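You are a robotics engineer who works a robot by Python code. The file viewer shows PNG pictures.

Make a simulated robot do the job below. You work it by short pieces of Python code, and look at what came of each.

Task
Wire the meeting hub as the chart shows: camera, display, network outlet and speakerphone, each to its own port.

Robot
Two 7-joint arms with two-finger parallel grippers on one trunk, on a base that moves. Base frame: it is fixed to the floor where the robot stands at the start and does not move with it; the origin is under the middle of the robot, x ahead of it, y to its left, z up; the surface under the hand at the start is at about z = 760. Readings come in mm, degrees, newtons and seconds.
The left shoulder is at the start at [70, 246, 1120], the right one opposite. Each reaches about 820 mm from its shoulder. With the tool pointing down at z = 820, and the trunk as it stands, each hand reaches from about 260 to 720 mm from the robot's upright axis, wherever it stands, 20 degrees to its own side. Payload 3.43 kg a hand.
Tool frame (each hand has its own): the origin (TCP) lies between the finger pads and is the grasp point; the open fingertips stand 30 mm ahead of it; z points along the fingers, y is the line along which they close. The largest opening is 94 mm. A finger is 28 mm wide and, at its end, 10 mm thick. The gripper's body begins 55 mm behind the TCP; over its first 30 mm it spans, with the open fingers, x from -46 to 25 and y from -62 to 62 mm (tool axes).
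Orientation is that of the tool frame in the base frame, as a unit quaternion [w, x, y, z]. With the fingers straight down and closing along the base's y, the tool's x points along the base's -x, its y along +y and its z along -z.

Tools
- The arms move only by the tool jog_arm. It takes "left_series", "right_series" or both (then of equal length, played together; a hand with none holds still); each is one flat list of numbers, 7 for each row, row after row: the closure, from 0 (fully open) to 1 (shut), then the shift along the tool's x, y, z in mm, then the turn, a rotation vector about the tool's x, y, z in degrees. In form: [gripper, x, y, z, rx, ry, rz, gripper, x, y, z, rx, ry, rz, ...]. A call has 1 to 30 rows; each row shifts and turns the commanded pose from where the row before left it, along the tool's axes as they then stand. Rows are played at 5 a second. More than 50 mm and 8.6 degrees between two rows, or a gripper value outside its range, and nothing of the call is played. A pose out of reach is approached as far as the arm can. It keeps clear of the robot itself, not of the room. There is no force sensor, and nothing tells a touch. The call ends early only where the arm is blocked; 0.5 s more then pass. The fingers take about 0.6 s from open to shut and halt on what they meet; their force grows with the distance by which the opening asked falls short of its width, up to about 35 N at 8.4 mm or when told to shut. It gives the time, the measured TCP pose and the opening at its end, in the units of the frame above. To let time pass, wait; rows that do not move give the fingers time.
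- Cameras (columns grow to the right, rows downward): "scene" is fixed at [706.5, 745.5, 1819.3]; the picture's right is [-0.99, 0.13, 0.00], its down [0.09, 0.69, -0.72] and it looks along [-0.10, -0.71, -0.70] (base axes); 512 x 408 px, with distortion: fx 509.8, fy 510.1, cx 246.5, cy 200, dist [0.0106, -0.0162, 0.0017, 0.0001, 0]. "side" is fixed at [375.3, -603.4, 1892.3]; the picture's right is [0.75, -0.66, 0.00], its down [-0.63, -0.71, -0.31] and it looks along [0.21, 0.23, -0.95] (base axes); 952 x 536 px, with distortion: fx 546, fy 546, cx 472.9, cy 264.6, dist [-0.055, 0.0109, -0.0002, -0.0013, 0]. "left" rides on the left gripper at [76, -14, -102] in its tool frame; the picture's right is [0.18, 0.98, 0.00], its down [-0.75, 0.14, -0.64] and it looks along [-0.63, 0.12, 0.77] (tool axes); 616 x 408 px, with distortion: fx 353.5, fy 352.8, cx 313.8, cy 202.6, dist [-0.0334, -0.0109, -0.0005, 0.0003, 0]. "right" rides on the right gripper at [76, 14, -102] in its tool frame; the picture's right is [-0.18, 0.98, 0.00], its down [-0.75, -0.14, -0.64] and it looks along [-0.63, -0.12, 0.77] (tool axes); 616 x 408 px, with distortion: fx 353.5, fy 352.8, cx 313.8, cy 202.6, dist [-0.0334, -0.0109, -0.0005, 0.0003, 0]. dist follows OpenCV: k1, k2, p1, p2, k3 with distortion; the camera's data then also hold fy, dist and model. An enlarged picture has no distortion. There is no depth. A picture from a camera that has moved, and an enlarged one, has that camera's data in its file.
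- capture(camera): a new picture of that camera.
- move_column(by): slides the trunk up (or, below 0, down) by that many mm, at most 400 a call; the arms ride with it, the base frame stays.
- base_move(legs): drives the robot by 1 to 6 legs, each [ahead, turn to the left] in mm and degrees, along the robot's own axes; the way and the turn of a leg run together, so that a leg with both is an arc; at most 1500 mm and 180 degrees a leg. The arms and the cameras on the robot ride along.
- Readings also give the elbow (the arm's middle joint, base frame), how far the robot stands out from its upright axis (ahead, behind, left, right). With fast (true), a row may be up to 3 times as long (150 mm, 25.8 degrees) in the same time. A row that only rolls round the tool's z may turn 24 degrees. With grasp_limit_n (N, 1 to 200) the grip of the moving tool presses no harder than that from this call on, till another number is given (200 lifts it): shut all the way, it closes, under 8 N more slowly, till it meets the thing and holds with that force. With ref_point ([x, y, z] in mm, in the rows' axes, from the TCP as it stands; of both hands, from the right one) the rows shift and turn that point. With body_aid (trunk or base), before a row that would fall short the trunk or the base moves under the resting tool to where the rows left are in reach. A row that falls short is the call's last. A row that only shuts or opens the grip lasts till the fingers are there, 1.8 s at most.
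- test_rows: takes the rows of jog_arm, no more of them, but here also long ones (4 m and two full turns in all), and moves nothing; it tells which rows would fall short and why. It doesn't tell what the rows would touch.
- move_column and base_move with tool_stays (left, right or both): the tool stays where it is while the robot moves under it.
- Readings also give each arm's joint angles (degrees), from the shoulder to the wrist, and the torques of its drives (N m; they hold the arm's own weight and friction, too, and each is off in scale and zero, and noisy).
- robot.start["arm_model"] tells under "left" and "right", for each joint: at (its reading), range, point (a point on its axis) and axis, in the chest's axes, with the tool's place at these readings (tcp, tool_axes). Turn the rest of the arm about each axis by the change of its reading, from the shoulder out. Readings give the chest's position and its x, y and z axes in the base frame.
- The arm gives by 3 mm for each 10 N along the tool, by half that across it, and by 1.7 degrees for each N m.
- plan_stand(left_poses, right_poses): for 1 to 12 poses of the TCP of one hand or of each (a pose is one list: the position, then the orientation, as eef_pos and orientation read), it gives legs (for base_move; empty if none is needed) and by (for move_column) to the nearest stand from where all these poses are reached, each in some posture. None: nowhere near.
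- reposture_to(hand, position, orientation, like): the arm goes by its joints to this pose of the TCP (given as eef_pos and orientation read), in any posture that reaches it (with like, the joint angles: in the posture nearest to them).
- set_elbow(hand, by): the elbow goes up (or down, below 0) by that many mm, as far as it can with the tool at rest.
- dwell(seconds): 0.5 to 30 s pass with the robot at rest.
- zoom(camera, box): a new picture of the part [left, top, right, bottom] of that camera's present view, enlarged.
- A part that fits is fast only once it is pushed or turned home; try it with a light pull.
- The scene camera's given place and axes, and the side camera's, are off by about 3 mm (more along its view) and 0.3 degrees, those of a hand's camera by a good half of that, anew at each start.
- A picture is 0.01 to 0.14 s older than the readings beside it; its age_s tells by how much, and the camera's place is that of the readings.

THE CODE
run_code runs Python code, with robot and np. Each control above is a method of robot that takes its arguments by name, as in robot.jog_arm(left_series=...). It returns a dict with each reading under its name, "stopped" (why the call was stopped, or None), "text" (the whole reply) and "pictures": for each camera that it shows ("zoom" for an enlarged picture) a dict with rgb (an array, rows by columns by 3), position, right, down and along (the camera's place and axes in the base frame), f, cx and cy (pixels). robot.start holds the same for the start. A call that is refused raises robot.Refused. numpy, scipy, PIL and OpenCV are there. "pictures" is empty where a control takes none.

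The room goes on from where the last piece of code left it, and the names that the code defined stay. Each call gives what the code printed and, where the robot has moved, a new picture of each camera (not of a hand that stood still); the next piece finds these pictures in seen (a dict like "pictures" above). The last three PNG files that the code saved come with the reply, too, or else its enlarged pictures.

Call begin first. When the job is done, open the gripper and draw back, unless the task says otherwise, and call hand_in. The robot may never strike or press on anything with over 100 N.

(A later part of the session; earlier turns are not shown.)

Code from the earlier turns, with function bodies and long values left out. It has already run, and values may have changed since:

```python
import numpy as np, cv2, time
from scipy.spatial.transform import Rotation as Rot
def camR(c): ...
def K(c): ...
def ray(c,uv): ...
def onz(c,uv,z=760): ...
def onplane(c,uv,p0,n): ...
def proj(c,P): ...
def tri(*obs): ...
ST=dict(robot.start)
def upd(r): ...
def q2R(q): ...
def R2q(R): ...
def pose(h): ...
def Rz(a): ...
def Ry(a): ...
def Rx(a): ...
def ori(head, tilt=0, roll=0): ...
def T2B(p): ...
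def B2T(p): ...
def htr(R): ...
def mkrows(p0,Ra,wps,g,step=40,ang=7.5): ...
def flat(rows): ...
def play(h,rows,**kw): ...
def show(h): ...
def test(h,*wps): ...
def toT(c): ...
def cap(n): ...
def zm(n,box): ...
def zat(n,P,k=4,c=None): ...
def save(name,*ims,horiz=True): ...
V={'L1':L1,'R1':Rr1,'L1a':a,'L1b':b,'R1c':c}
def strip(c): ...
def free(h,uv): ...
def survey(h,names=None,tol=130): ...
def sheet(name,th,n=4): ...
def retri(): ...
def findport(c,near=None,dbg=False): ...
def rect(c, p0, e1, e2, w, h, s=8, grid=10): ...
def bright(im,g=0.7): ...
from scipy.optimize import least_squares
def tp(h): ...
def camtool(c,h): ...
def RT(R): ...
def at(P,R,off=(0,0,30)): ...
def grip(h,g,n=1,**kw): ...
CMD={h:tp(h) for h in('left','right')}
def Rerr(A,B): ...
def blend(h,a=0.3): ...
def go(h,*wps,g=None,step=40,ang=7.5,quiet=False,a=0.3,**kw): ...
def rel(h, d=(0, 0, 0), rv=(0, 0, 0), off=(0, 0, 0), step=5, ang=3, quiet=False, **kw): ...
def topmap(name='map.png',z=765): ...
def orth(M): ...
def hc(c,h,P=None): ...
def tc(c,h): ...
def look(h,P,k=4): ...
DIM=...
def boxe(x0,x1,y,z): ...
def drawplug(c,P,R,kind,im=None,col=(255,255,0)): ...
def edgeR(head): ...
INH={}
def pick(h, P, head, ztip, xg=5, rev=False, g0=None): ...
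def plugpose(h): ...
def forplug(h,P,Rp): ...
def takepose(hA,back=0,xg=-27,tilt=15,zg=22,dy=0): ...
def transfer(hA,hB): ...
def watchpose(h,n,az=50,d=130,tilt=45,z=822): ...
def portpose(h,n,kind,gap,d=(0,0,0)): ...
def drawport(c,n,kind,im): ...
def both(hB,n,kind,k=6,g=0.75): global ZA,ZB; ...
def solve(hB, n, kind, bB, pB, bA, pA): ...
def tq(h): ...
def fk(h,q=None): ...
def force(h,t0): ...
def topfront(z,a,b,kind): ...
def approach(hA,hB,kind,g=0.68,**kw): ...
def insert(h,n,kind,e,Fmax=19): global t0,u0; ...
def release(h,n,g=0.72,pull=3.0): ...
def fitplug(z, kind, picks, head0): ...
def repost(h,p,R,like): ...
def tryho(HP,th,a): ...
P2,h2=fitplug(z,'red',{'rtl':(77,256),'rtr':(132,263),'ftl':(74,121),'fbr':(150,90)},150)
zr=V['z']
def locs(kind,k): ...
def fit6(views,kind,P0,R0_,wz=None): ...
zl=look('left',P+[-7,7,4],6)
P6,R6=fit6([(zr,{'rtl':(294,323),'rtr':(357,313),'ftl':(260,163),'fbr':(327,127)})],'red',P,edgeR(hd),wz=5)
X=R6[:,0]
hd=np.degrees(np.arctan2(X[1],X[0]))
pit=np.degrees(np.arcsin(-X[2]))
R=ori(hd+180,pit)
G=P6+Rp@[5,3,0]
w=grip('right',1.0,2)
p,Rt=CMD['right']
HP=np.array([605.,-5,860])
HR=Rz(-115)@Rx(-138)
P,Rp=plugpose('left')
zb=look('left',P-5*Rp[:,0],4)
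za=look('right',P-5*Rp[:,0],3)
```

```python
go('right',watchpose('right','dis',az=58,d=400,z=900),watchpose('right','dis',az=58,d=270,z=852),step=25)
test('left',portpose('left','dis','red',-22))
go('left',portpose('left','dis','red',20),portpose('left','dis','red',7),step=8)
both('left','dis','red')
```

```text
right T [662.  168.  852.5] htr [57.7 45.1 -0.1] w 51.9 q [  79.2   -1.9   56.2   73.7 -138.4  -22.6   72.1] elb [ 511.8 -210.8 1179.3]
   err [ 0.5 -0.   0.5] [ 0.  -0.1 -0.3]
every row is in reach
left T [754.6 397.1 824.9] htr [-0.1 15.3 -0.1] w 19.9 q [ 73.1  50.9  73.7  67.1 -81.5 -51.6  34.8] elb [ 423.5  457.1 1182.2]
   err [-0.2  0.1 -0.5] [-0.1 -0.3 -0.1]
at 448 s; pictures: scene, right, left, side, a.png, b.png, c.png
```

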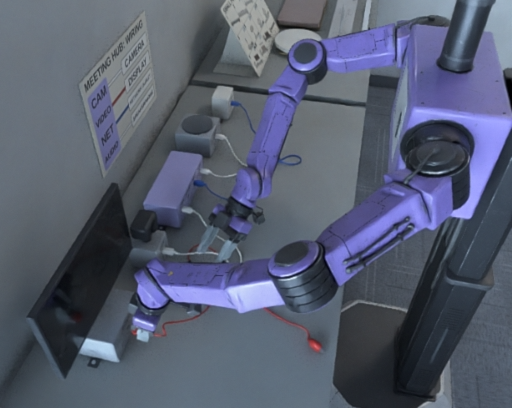

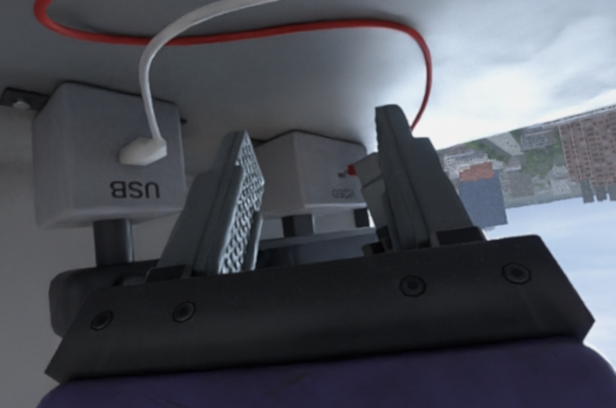

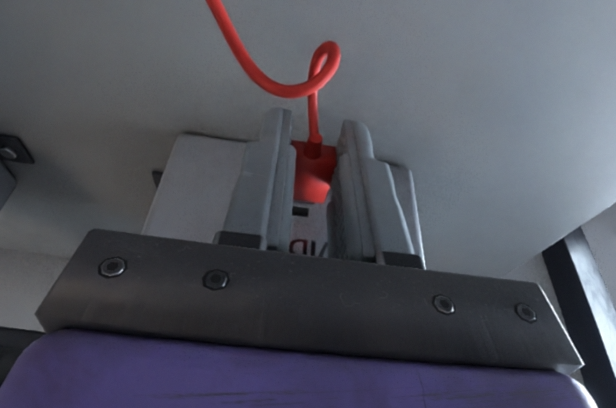

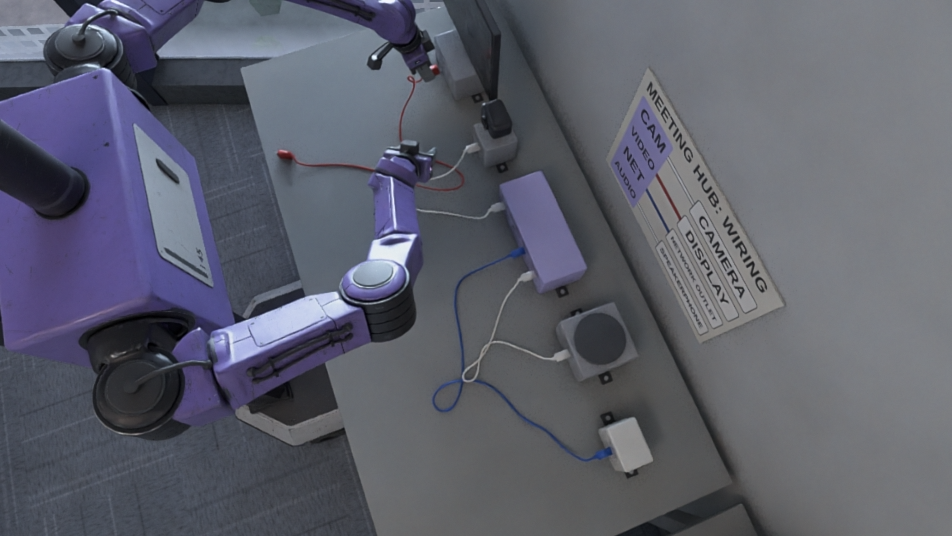

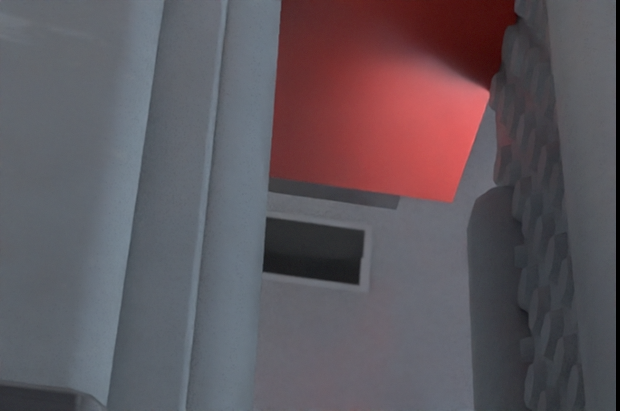

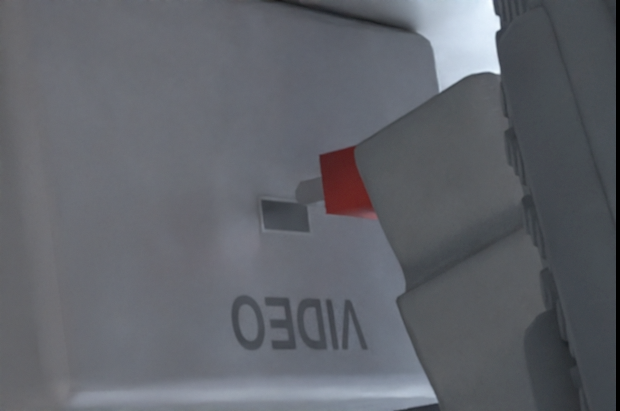

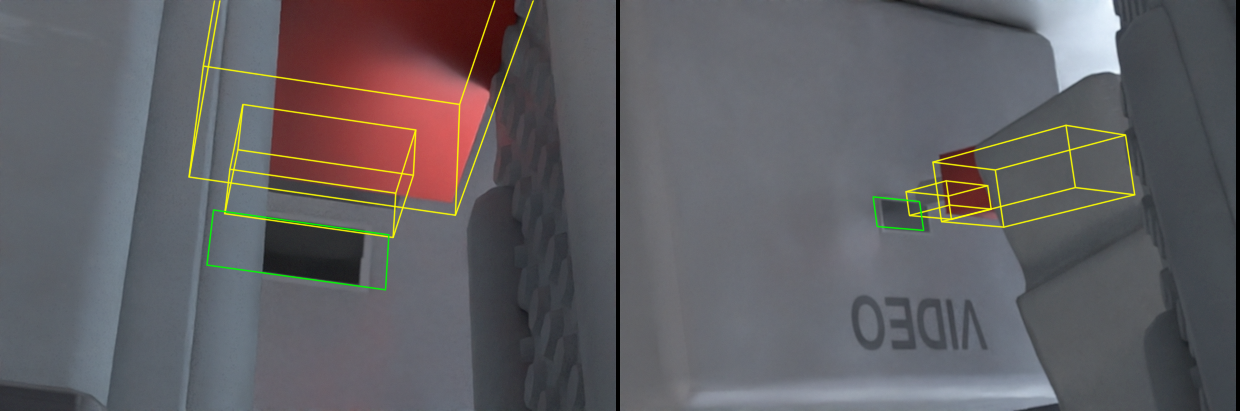

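```python
DIM['red']['l']=8.5
e=solve('left','dis','red',{(1,1):(453,203)},{(1,1):(359,285),(1,-1):(364,231)},{(-1,-1):(319,156),(-1,1):(326,213)},{(-1,-1):(261,199),(-1,1):(264,229),(1,1):(310,232)})
rel('left',[-e[0]-3.5,-e[1],-e[2]*0.9],step=2)
both('left','dis','red')
```

```text
body [[-2.0, -12.0]] slot [[-26.0, -4.0], [-24.0, -3.0]]
 body [[7.0, -6.0], [5.0, -8.0]] slot [[8.0, 3.0], [7.0, 3.0], [7.0, 2.0]]
delta [1.47, 2.11, -2.2] resid px [ 0.  -0.1 -0.1  0.2] tip minus slot [-6.04, 2.12, -2.26]
left cmd [757.3 394.9 827.3] err [ 1.1  0.1 -0.4] [ 0.1 -0.1 -0.1] w 19.9
at 448 s; pictures: scene, left, side, a.png, b.png, c.png
```

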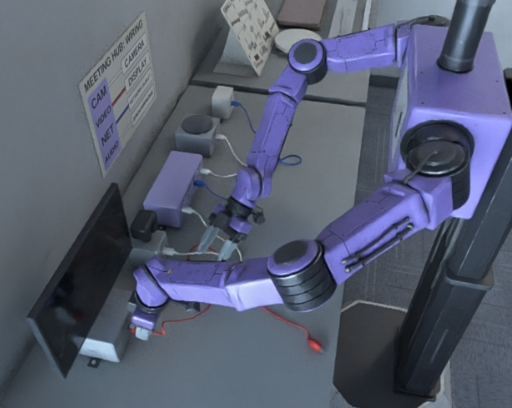

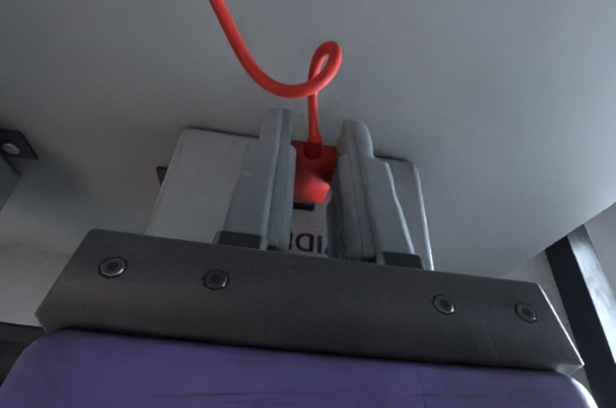

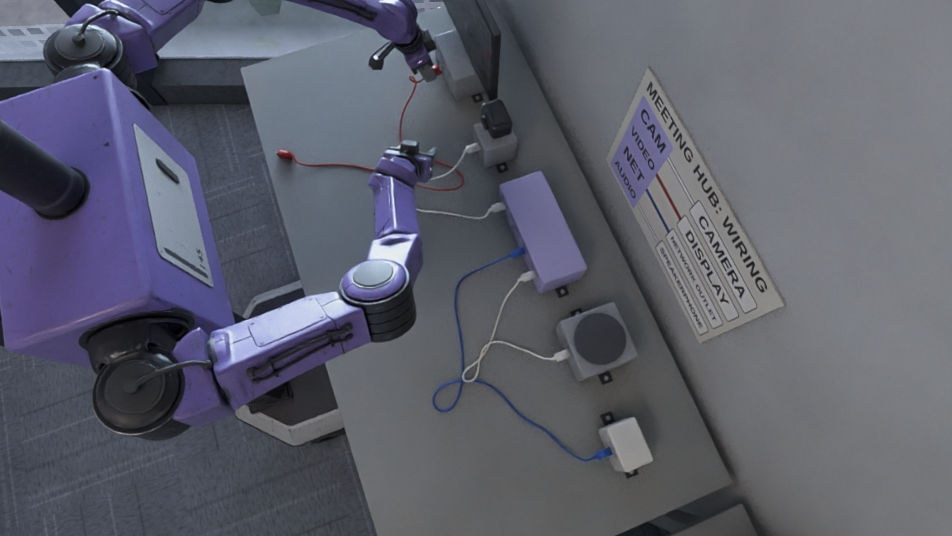

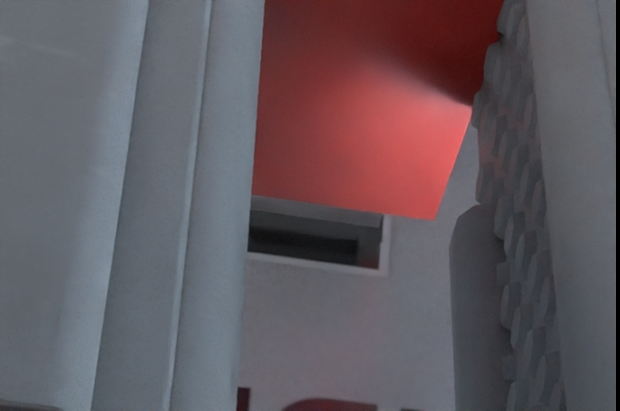

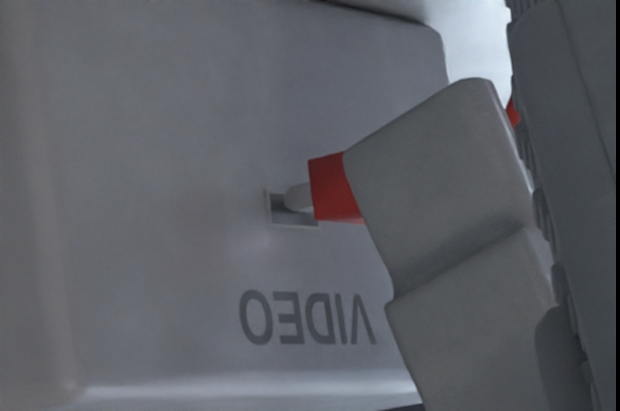

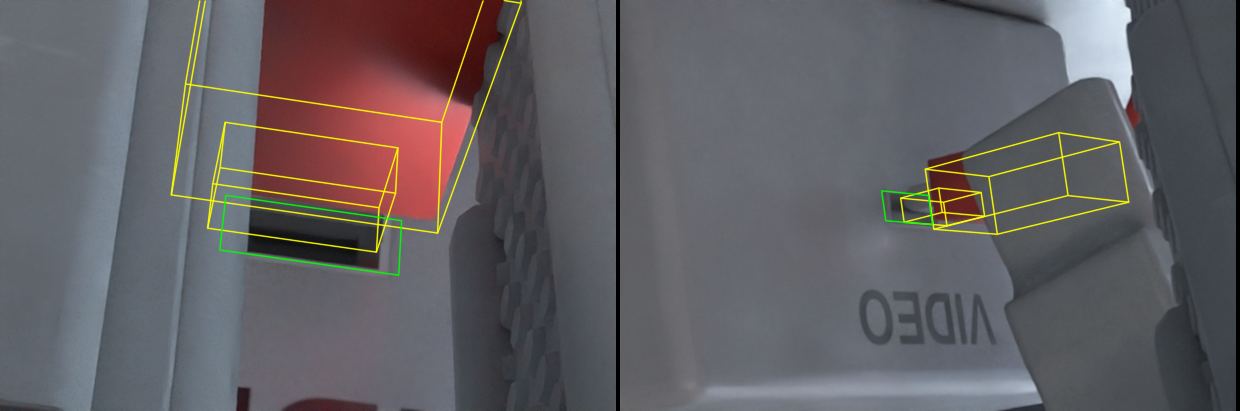

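```python
e=solve('left','dis','red',{(1,1):(435,220)},{(1,1):(378,269)},{(-1,-1):(307,161),(-1,1):(314,219)},{(-1,-1):(269,193),(-1,1):(273,223),(1,1):(318,226)})
insert('left','dis','red',e)
```

```text
body [[-2.0, -13.0]] slot [[-20.0, -6.0]]
 body [[2.0, -8.0], [1.0, -10.0]] slot [[8.0, 3.0], [8.0, 3.0], [6.0, 2.0]]
delta [2.14, 1.75, -2.53] resid px [ 0.1 -0.3 -0.4  0.7] tip minus slot [-2.83, -0.36, -0.56]
cmd depth -0.3  read 1.2  fk 0.4 F [ 2.4  0.3 -2.7]
cmd depth 1.7  read 1.9  fk 1.9 F [ 4.5  0.7 -2.6]
cmd depth 3.7  read 1.5  fk 2.4 F [ 5.5  0.1 -2.4]
cmd depth 5.7  read 5.0  fk 4.1 F [ 8.1  0.7 -1.9]
cmd depth 7.7  read 4.5  fk 4.9 F [10.3  0.2 -3.4]
cmd depth 9.7  read 7.5  fk 8.4 F [ 9.8  0.3 -0.9]
cmd depth 11.7  read 8.2  fk 9.2 F [11.1  0.5 -3.3]
cmd depth 13.7  read 8.2  fk 9.3 F [12.6 -0.  -2.1]
cmd depth 15.7  read 8.3  fk 8.6 F [16.9  0.9 -2.1]
cmd depth 17.7  read 8.5  fk 8.9 F [22.6  1.1 -3.2]
at 456 s; pictures: scene, left, side, a.png
```

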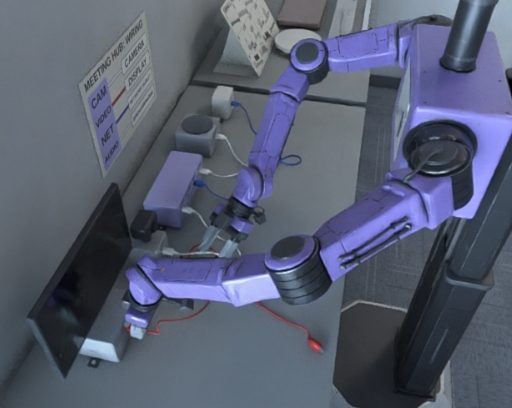

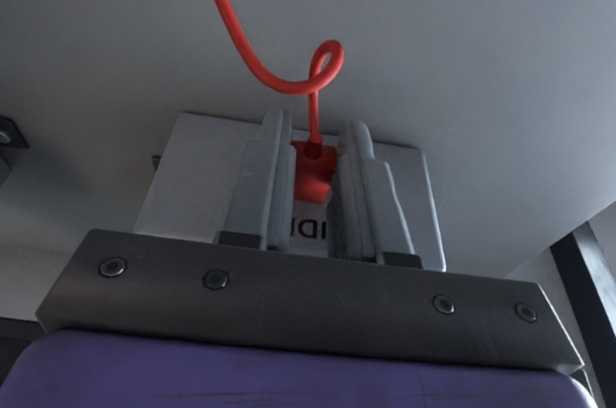

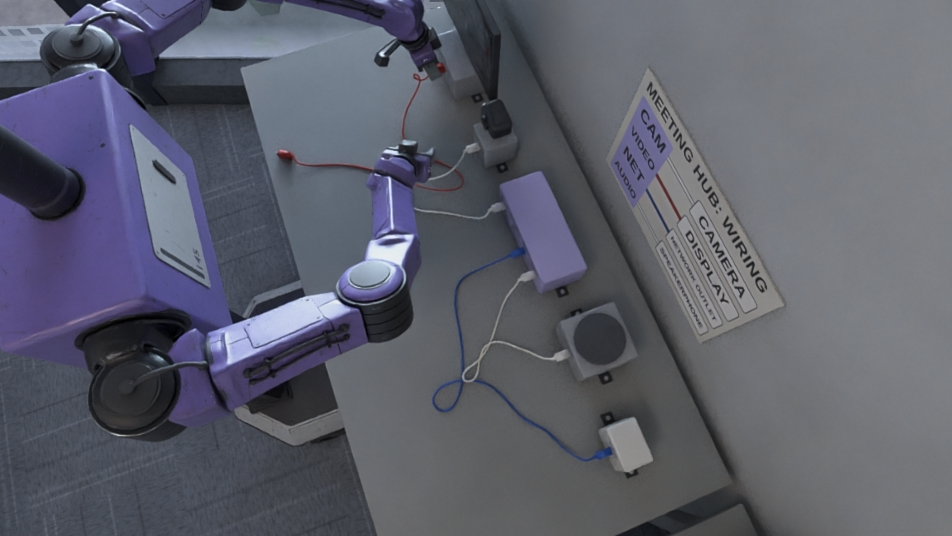

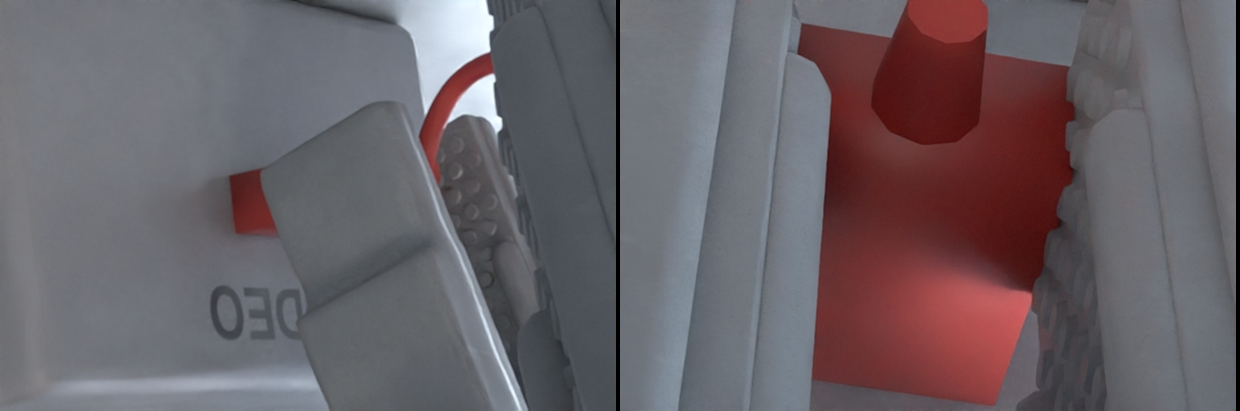

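```python
release('left','dis',g=0.66)
go('right',([620,20,910],ori(55,35)),([580,-220,940],ori(20,15,10)),quiet=True); show('right')
go('left',([720,397,930],ori(0,15)),([560,420,920],ori(-30,0)),g=0.7)
test('left',at([450,380,850],ori(-120)),at([380,330,805],ori(-208)),at([363,335,767],ori(-208)),at([363,335,815],ori(-208)),at([430,200,830],ori(-130)),at([480,-100,830],ori(-70)),at([640,-20,850],ori(0,0,-45)))
topmap()
```

```text
eased: moved -0.3 F [ 6.2 -0.2 -1.4]
pulled: moved -0.5 F [-3.4 -0.8  0.3]
left cmd [758.6 395.2 866.3] err [ 0.   0.8 -1.7] [-0.  -0.3 -0.2] w 31.8
right T [ 581.3 -219.   940.4] htr [20.2 15.2 10.2] w 51.9 q [130.8  47.   17.3 125.5 -85.4 -29.   52.8] elb [ 402.4 -451.6 1362.6]
left T [562.  418.8 920.7] htr [-29.9   0.3  -0. ] w 27.7 q [ 86.9  86.6  69.7 112.1 -76.5 -80.9  20.3] elb [ 271.6  536.9 1238.7]
   err [ 2.  -1.2  0.7] [-0.1 -0.2  0.1]
every row is in reach
at 467 s; pictures: scene, right, left, side, a.png, map.png
```

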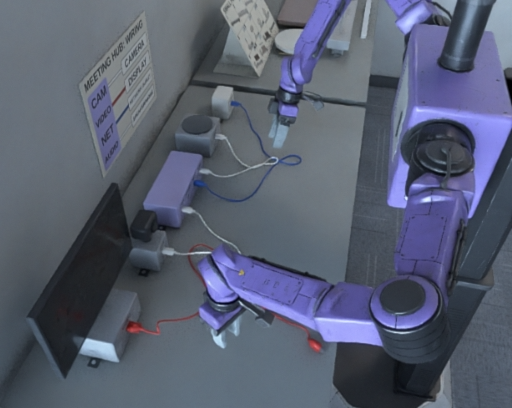

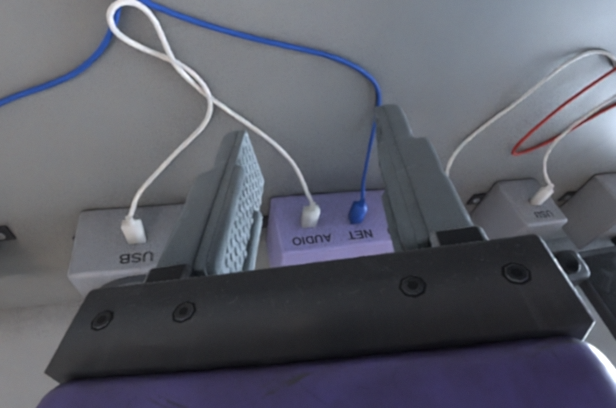

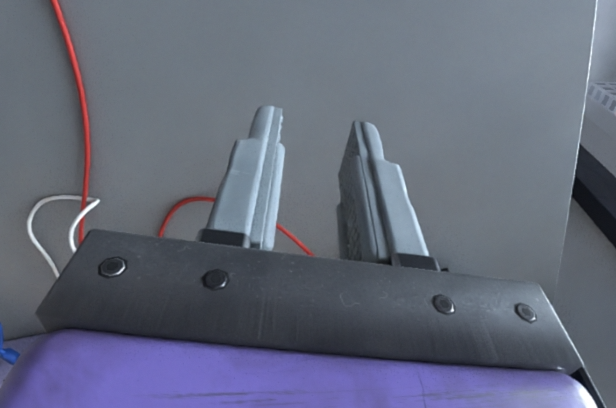

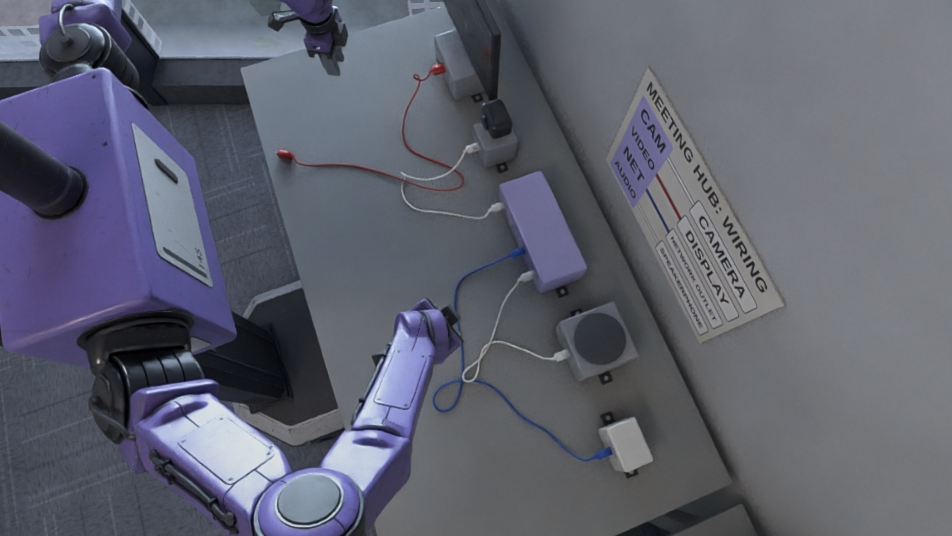

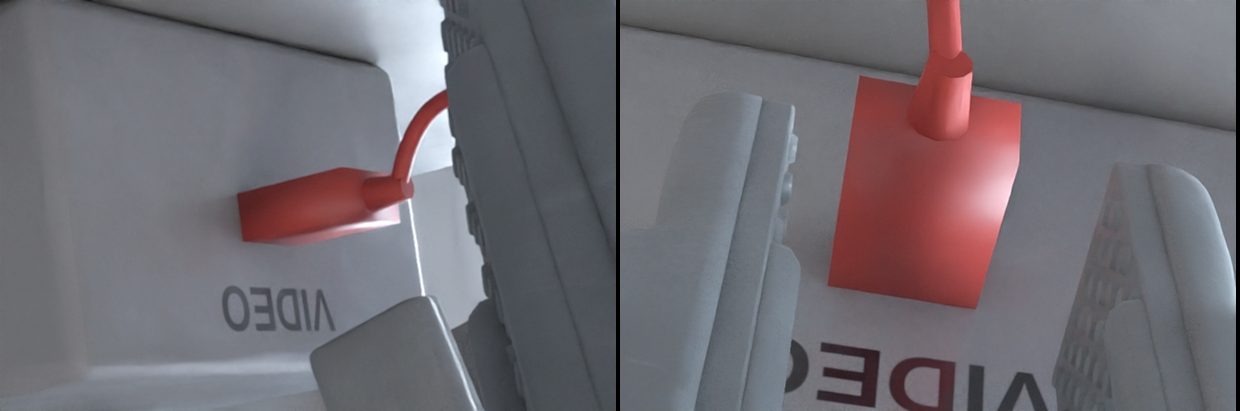

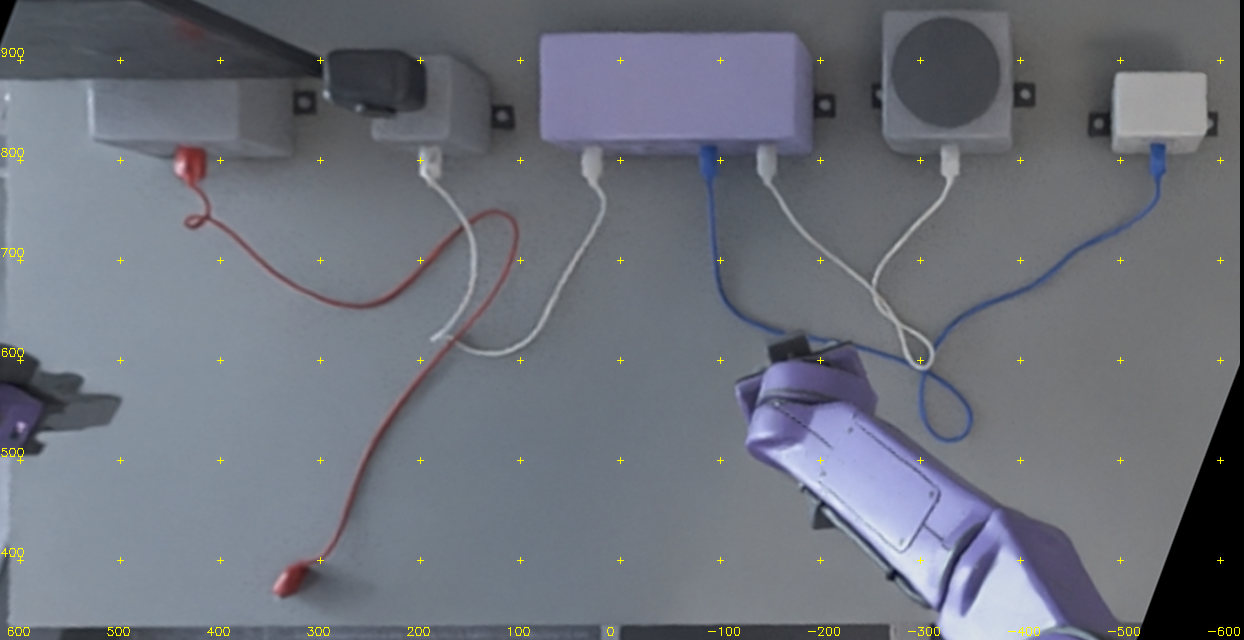

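```python
repost('right',[580,-320,950],ori(0,15,20),[125,40,10,115,-20,-10,0])
go('left',at([450,380,860],ori(-120)),at([375,328,840],ori(-208)),at([370,331,805],ori(-208)))
z=look('left',[378,326,775],3); V['z']=z; save('a.png',bright(z,0.8),drawplug(z,P2,edgeR(h2),'red'))
```

```text
None
(array([-0. ,  0.3,  0.3]), array([ 0.1,  0.2, -0. ]))
right T [ 580.  -319.7  950.3] htr [-0.1 14.8 20.1] w 51.9 q [147.7  43.1 -11.5 122.7  -9.8 -12.8 -17.5] elb [ 368.7 -447.3 1408.9]
left T [370.5 330.7 835.3] htr [151.8  -0.   -0.3] w 27.7 q [  71.    96.4   51.6  138.3 -121.2  -63.5 -133.5] elb [ 215.1  538.5 1237.7]
   err [ 0.5 -0.3  0.3] [ 0.2 -0.1 -0.2]
at 475 s; pictures: scene, right, left, side, a.png
```

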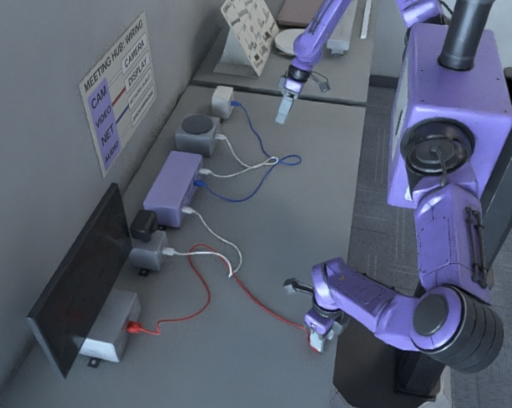

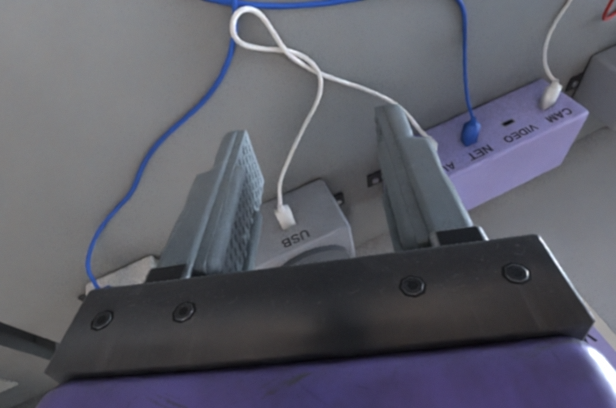

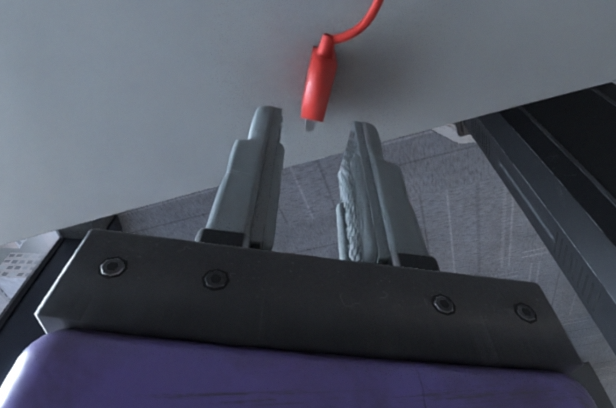

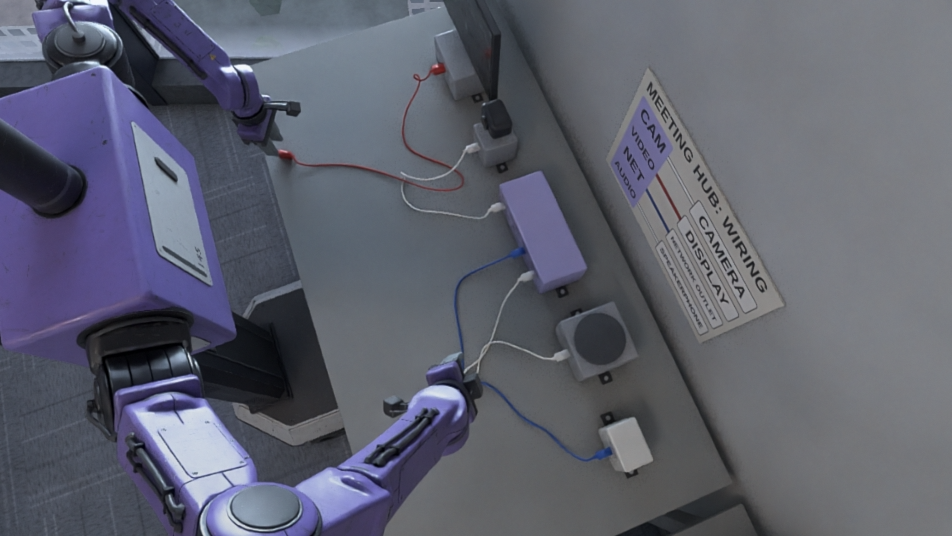

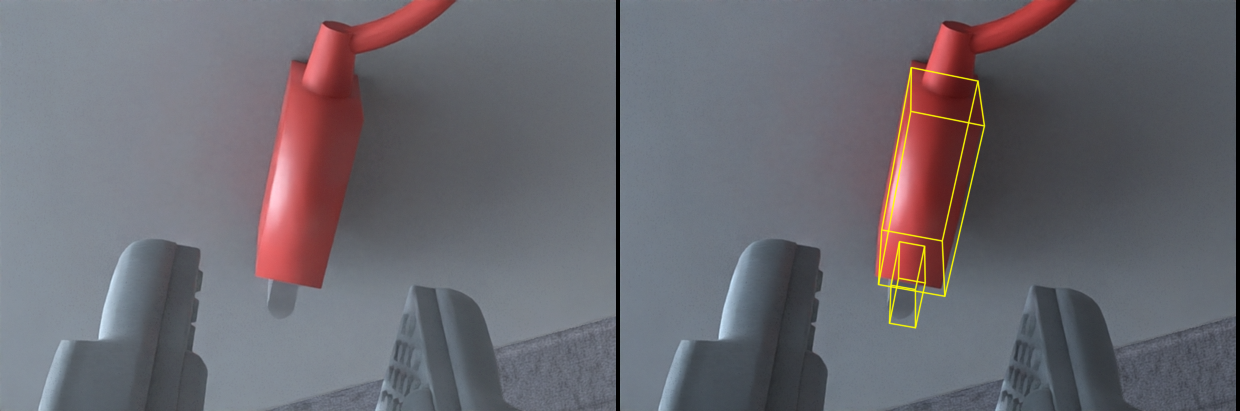

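```python
P,hd=fitplug(V['z'],'red',{'ftr':(256,275),'ftl':(321,288),'rtl':(363,120),'rbr':(292,61)},151)
pick('left',P,hd,766)
HP=np.array([640.,-20,855])
go('left',forplug('left',[410,260,825],edgeR(-160)),forplug('left',[440,140,830],edgeR(-115)),forplug('left',[480,-20,830],edgeR(-80)),forplug('left',[540,-80,835],edgeR(-45)),step=25)
go('left',forplug('left',[600,-50,845],Rz(-15)@Rx(-110)),forplug('left',HP,Rx(-135)),step=25)
go('right',([600,-210,930],ori(0,15,30)),quiet=True)
approach('left','right','red',g=0.6)
```

```text
plug [369.1 332.  770.5] 150.5 res [-1.1  1.8  0.3  1.8  1.4 -1.2 -0.8 -1.6]
left T [364.7 335.1 795.3] htr [150.3  -0.2   0.1] w 27.7 q [  69.1   89.6   47.7  131.5 -128.   -55.8 -131.6] elb [ 246.1  538.  1224.2]
   err [ 0.   0.6 -0.7] [-0.1 -0.1 -0.2]
width 9.9 in hand [ 5.1  0.1 25.3]
left cmd [364.7 334.7 840.8] err [-0.9  0.8 -0.4] [-0.1 -0.1 -0.1] w 9.9
left T [544.2 -83.9 858.6] htr [-45.3  -0.4  -0.3] w 9.9 q [ 68.8   3.4  77.4  85.3 -83.7 -89.9  67.8] elb [ 498.6  235.6 1143.6]
   err [ 0.8 -0.2 -1.7] [ 0.1  0.4 -0.3]
left T [645.1  -0.5 872.2] htr [ -0.   -0.1 -45.1] w 10.0 q [ 50.8  32.7 101.3  86.3 -71.6 -52.2  48.4] elb [ 430.8  380.2 1092.7]
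   err [ 0.1  1.7 -0.8] [-0.1  0.1 -0. ]
at 490 s; pictures: scene, right, left, side, b.png, a.png
```

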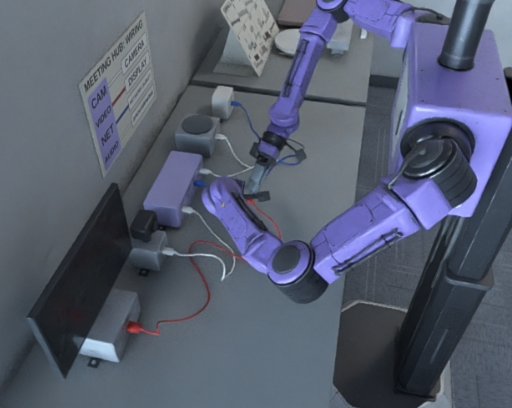

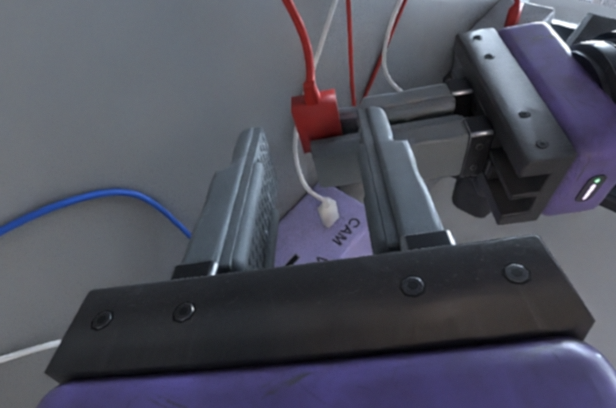

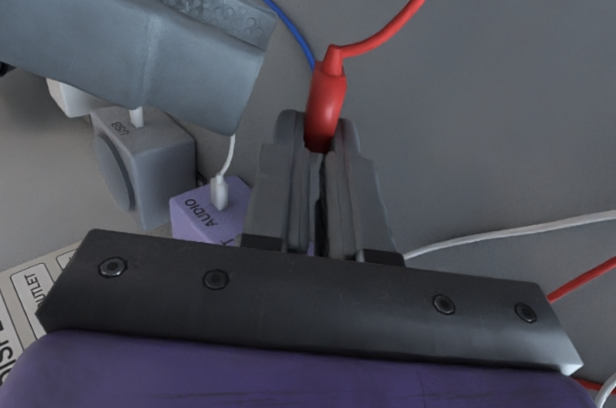

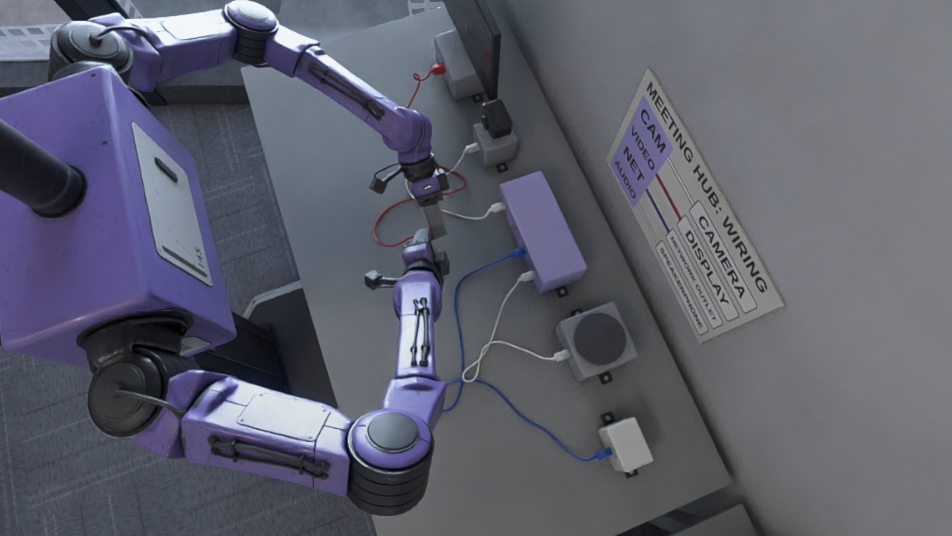

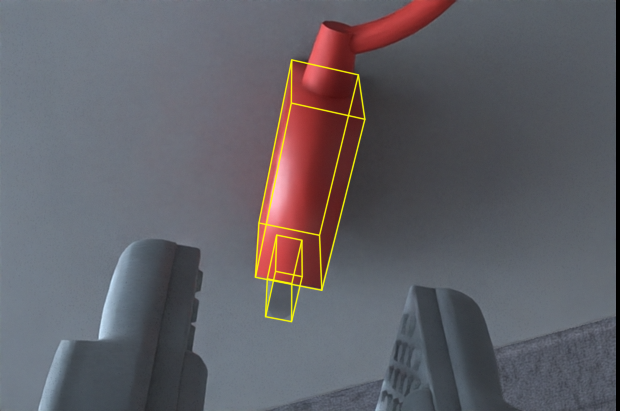

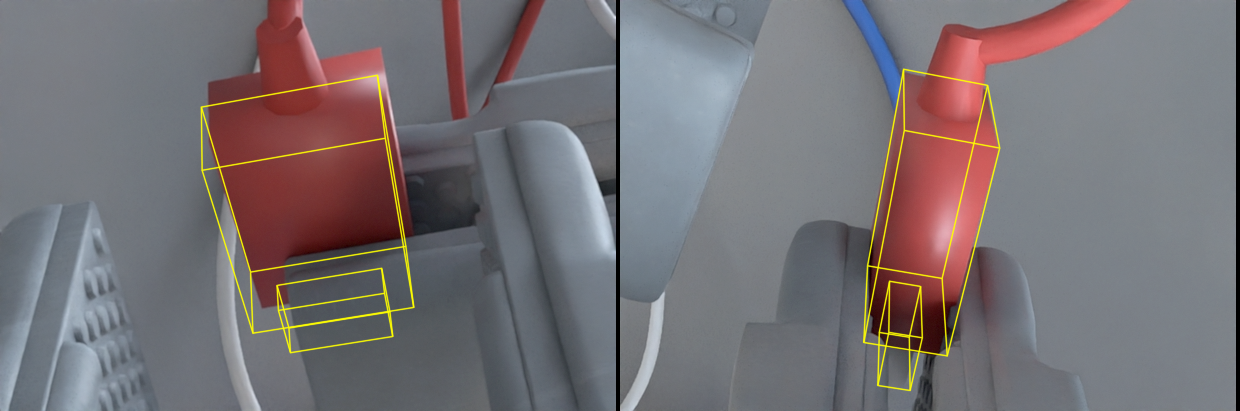

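```python
for h in CMD: pm,Rm=tp(h); print(h,pm-CMD[h][0],Rerr(CMD[h][1],Rm),fk(h)[0]-CMD[h][0])
def drawfinger(c,h,im):
    p,R=CMD[h]; w=ST[h+'_width']/2; im=im.copy()
    for s in(1,-1):
        for y in(w+0.7,w+10):
            u=proj(c,[p+R@[x,s*y,z] for x,z in((-14,0),(-14,30),(14,30),(14,0))]); cv2.polylines(im,[np.round(u*16).astype(np.int32)],False,(0,255,0),1,cv2.LINE_AA,4)
    return im
P,Rp=plugpose('left')
za=look('left',P-22*Rp[:,0]-14*Rp[:,2],2); zb=look('right',P-15*Rp[:,0],2.5)
save('a.png',drawfinger(za,'left',drawfinger(za,'right',drawplug(za,P,Rp,'red'))),drawfinger(zb,'left',drawfinger(zb,'right',drawplug(zb,P,Rp,'red'))))
```

```text
left [ 0.2  1.1 -0.7] [-0.2  0.1  0.1] [-0.2  1.7 -1.4]
right [0.2 0.3 0.2] [ 0.   0.  -0.1] [0.9 0.3 0. ]
at 490 s; pictures: a.png
```

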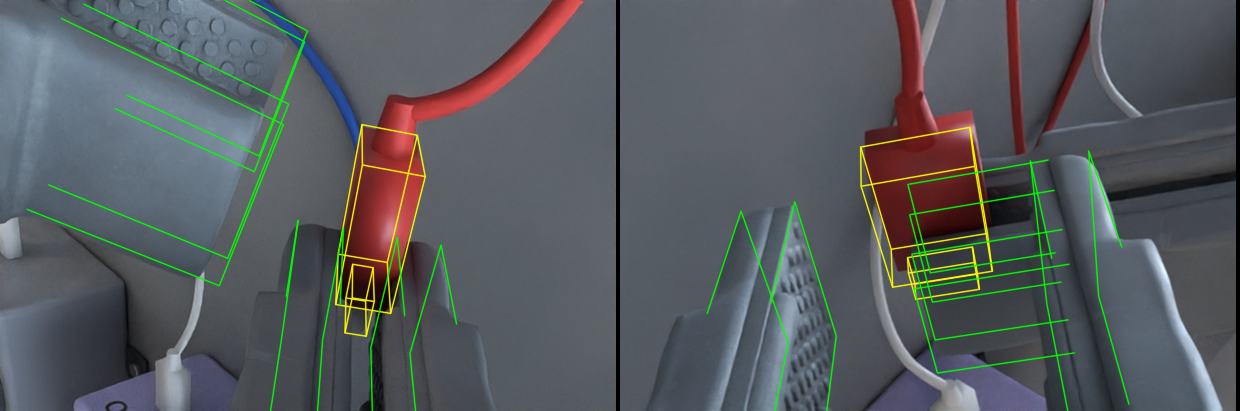

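```python
INH['left']=(INH['left'][0]+INH['left'][1]@[-0.6,0,2.6],INH['left'][1])
go('right',takepose('left',0,dy=0.4,xg=-27.7),step=8)
transfer('left','right')
P,Rp=plugpose('right')
zb=look('right',P-5*Rp[:,0],4); za=look('left',P-5*Rp[:,0],3)
save('d.png',drawplug(zb,P,Rp,'red',bright(zb)),drawplug(za,P,Rp,'red',bright(za)))
go('left',([630,130,930],ori(-20,15)),g=0.45,quiet=True)
go('right',portpose('right','hVID','red',110,(0,0,40)),portpose('right','hVID','red',55,(0,0,8)),step=25)
test('right',portpose('right','hVID','red',-22))
test('left',watchpose('left','hVID',az=47,d=220,z=895),watchpose('left','hVID',az=47,d=165,z=845))
```

```text
right T [605.6 -32.3 868. ] htr [-0.3 14.9 45. ] w 37.8 q [ 89.6  34.9  45.2 106.8 -10.9   8.3 -17.9] elb [ 480.9 -393.  1229.7]
   err [-0.4  0.1 -0.3] [ 0.1  0.  -0.2]
B width 20.0
left cmd [651.2  30.1 904.6] err [ 0.1  0.1 -1.3] [-0.2  0.  -0. ] w 25.4
B width 20.0 [-26.9   0.   29.1]
right T [707.1 -45.5 833.4] htr [-0.  15.2 -0.1] w 19.9 q [  99.5   -3.3   30.2   77.2   91.3   36.  -111.2] elb [ 519.5 -210.7 1274.2]
   err [-0.4 -0.1 -0.8] [-0.1 -0.2 -0. ]
every row is in reach
every row is in reach
at 499 s; pictures: scene, right, left, side, d.png
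```

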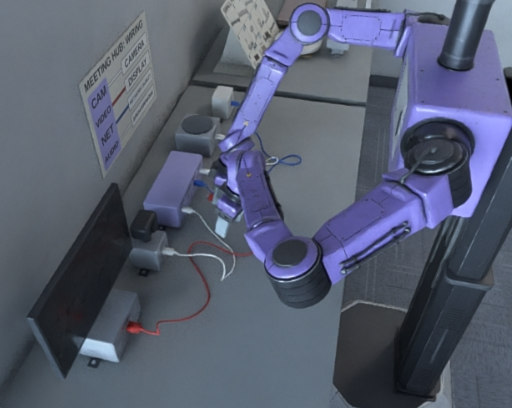

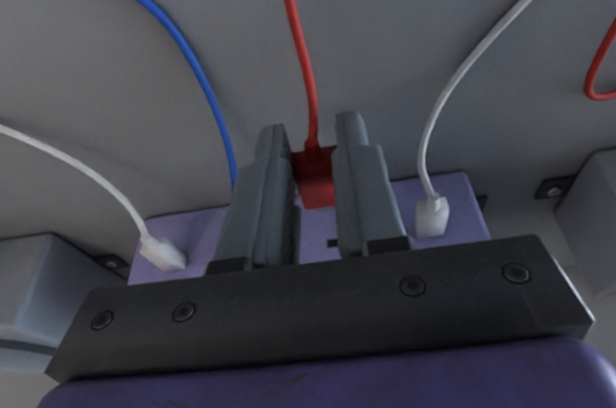

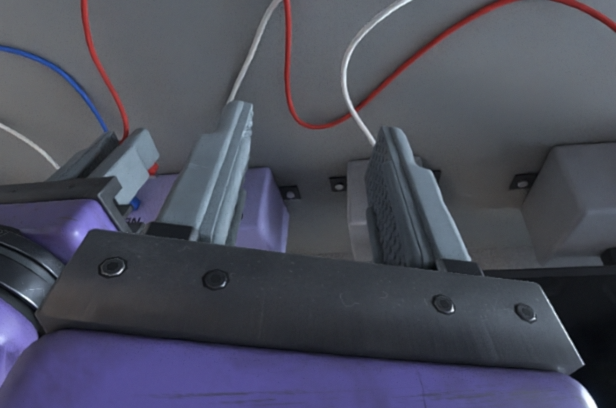

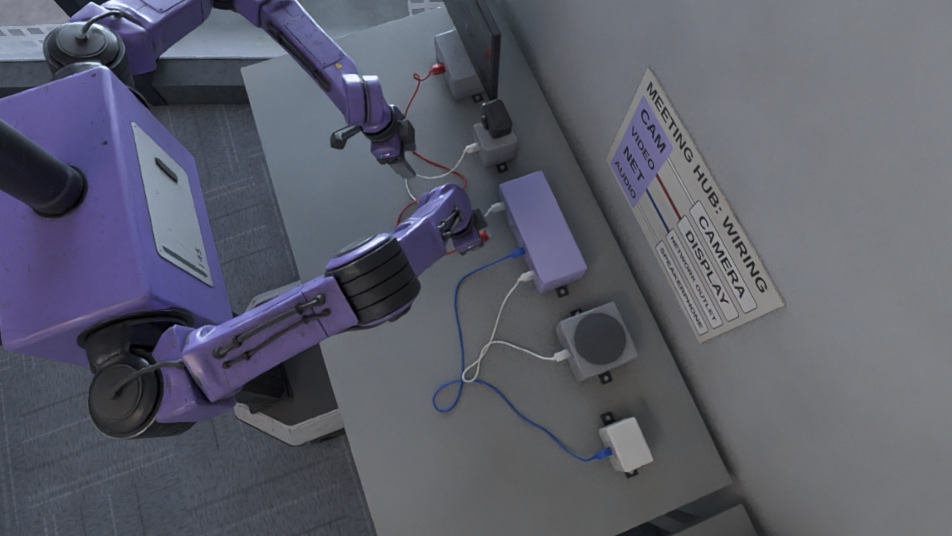

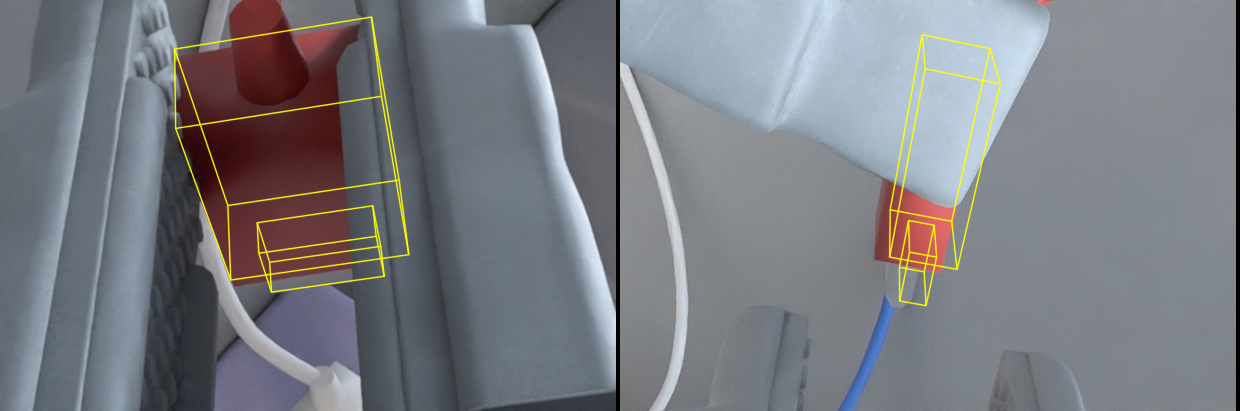

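```python
go('left',watchpose('left','hVID',az=48,d=220,z=895),watchpose('left','hVID',az=48,d=165,z=852),step=25)
go('right',portpose('right','hVID','red',20),portpose('right','hVID','red',8),step=8)
both('right','hVID','red')
```

```text
left T [693.2  77.5 851.6] htr [-48.   44.9  -0.1] w 51.7 q [  55.5   43.    88.7   95.3 -128.1  -28.9   29.5] elb [ 419.   423.8 1121.1]
   err [-0.9  0.2 -0.4] [0.  0.2 0. ]
right T [755.  -44.9 825.4] htr [-0.  15.2 -0.1] w 19.9 q [  91.2   -3.    34.4   60.7   96.9   41.8 -128.7] elb [ 521.7 -213.3 1236.3]
   err [ 0.6  0.5 -0.8] [-0.1 -0.2 -0. ]
at 503 s; pictures: scene, right, left, side, a.png, b.png, c.png
```

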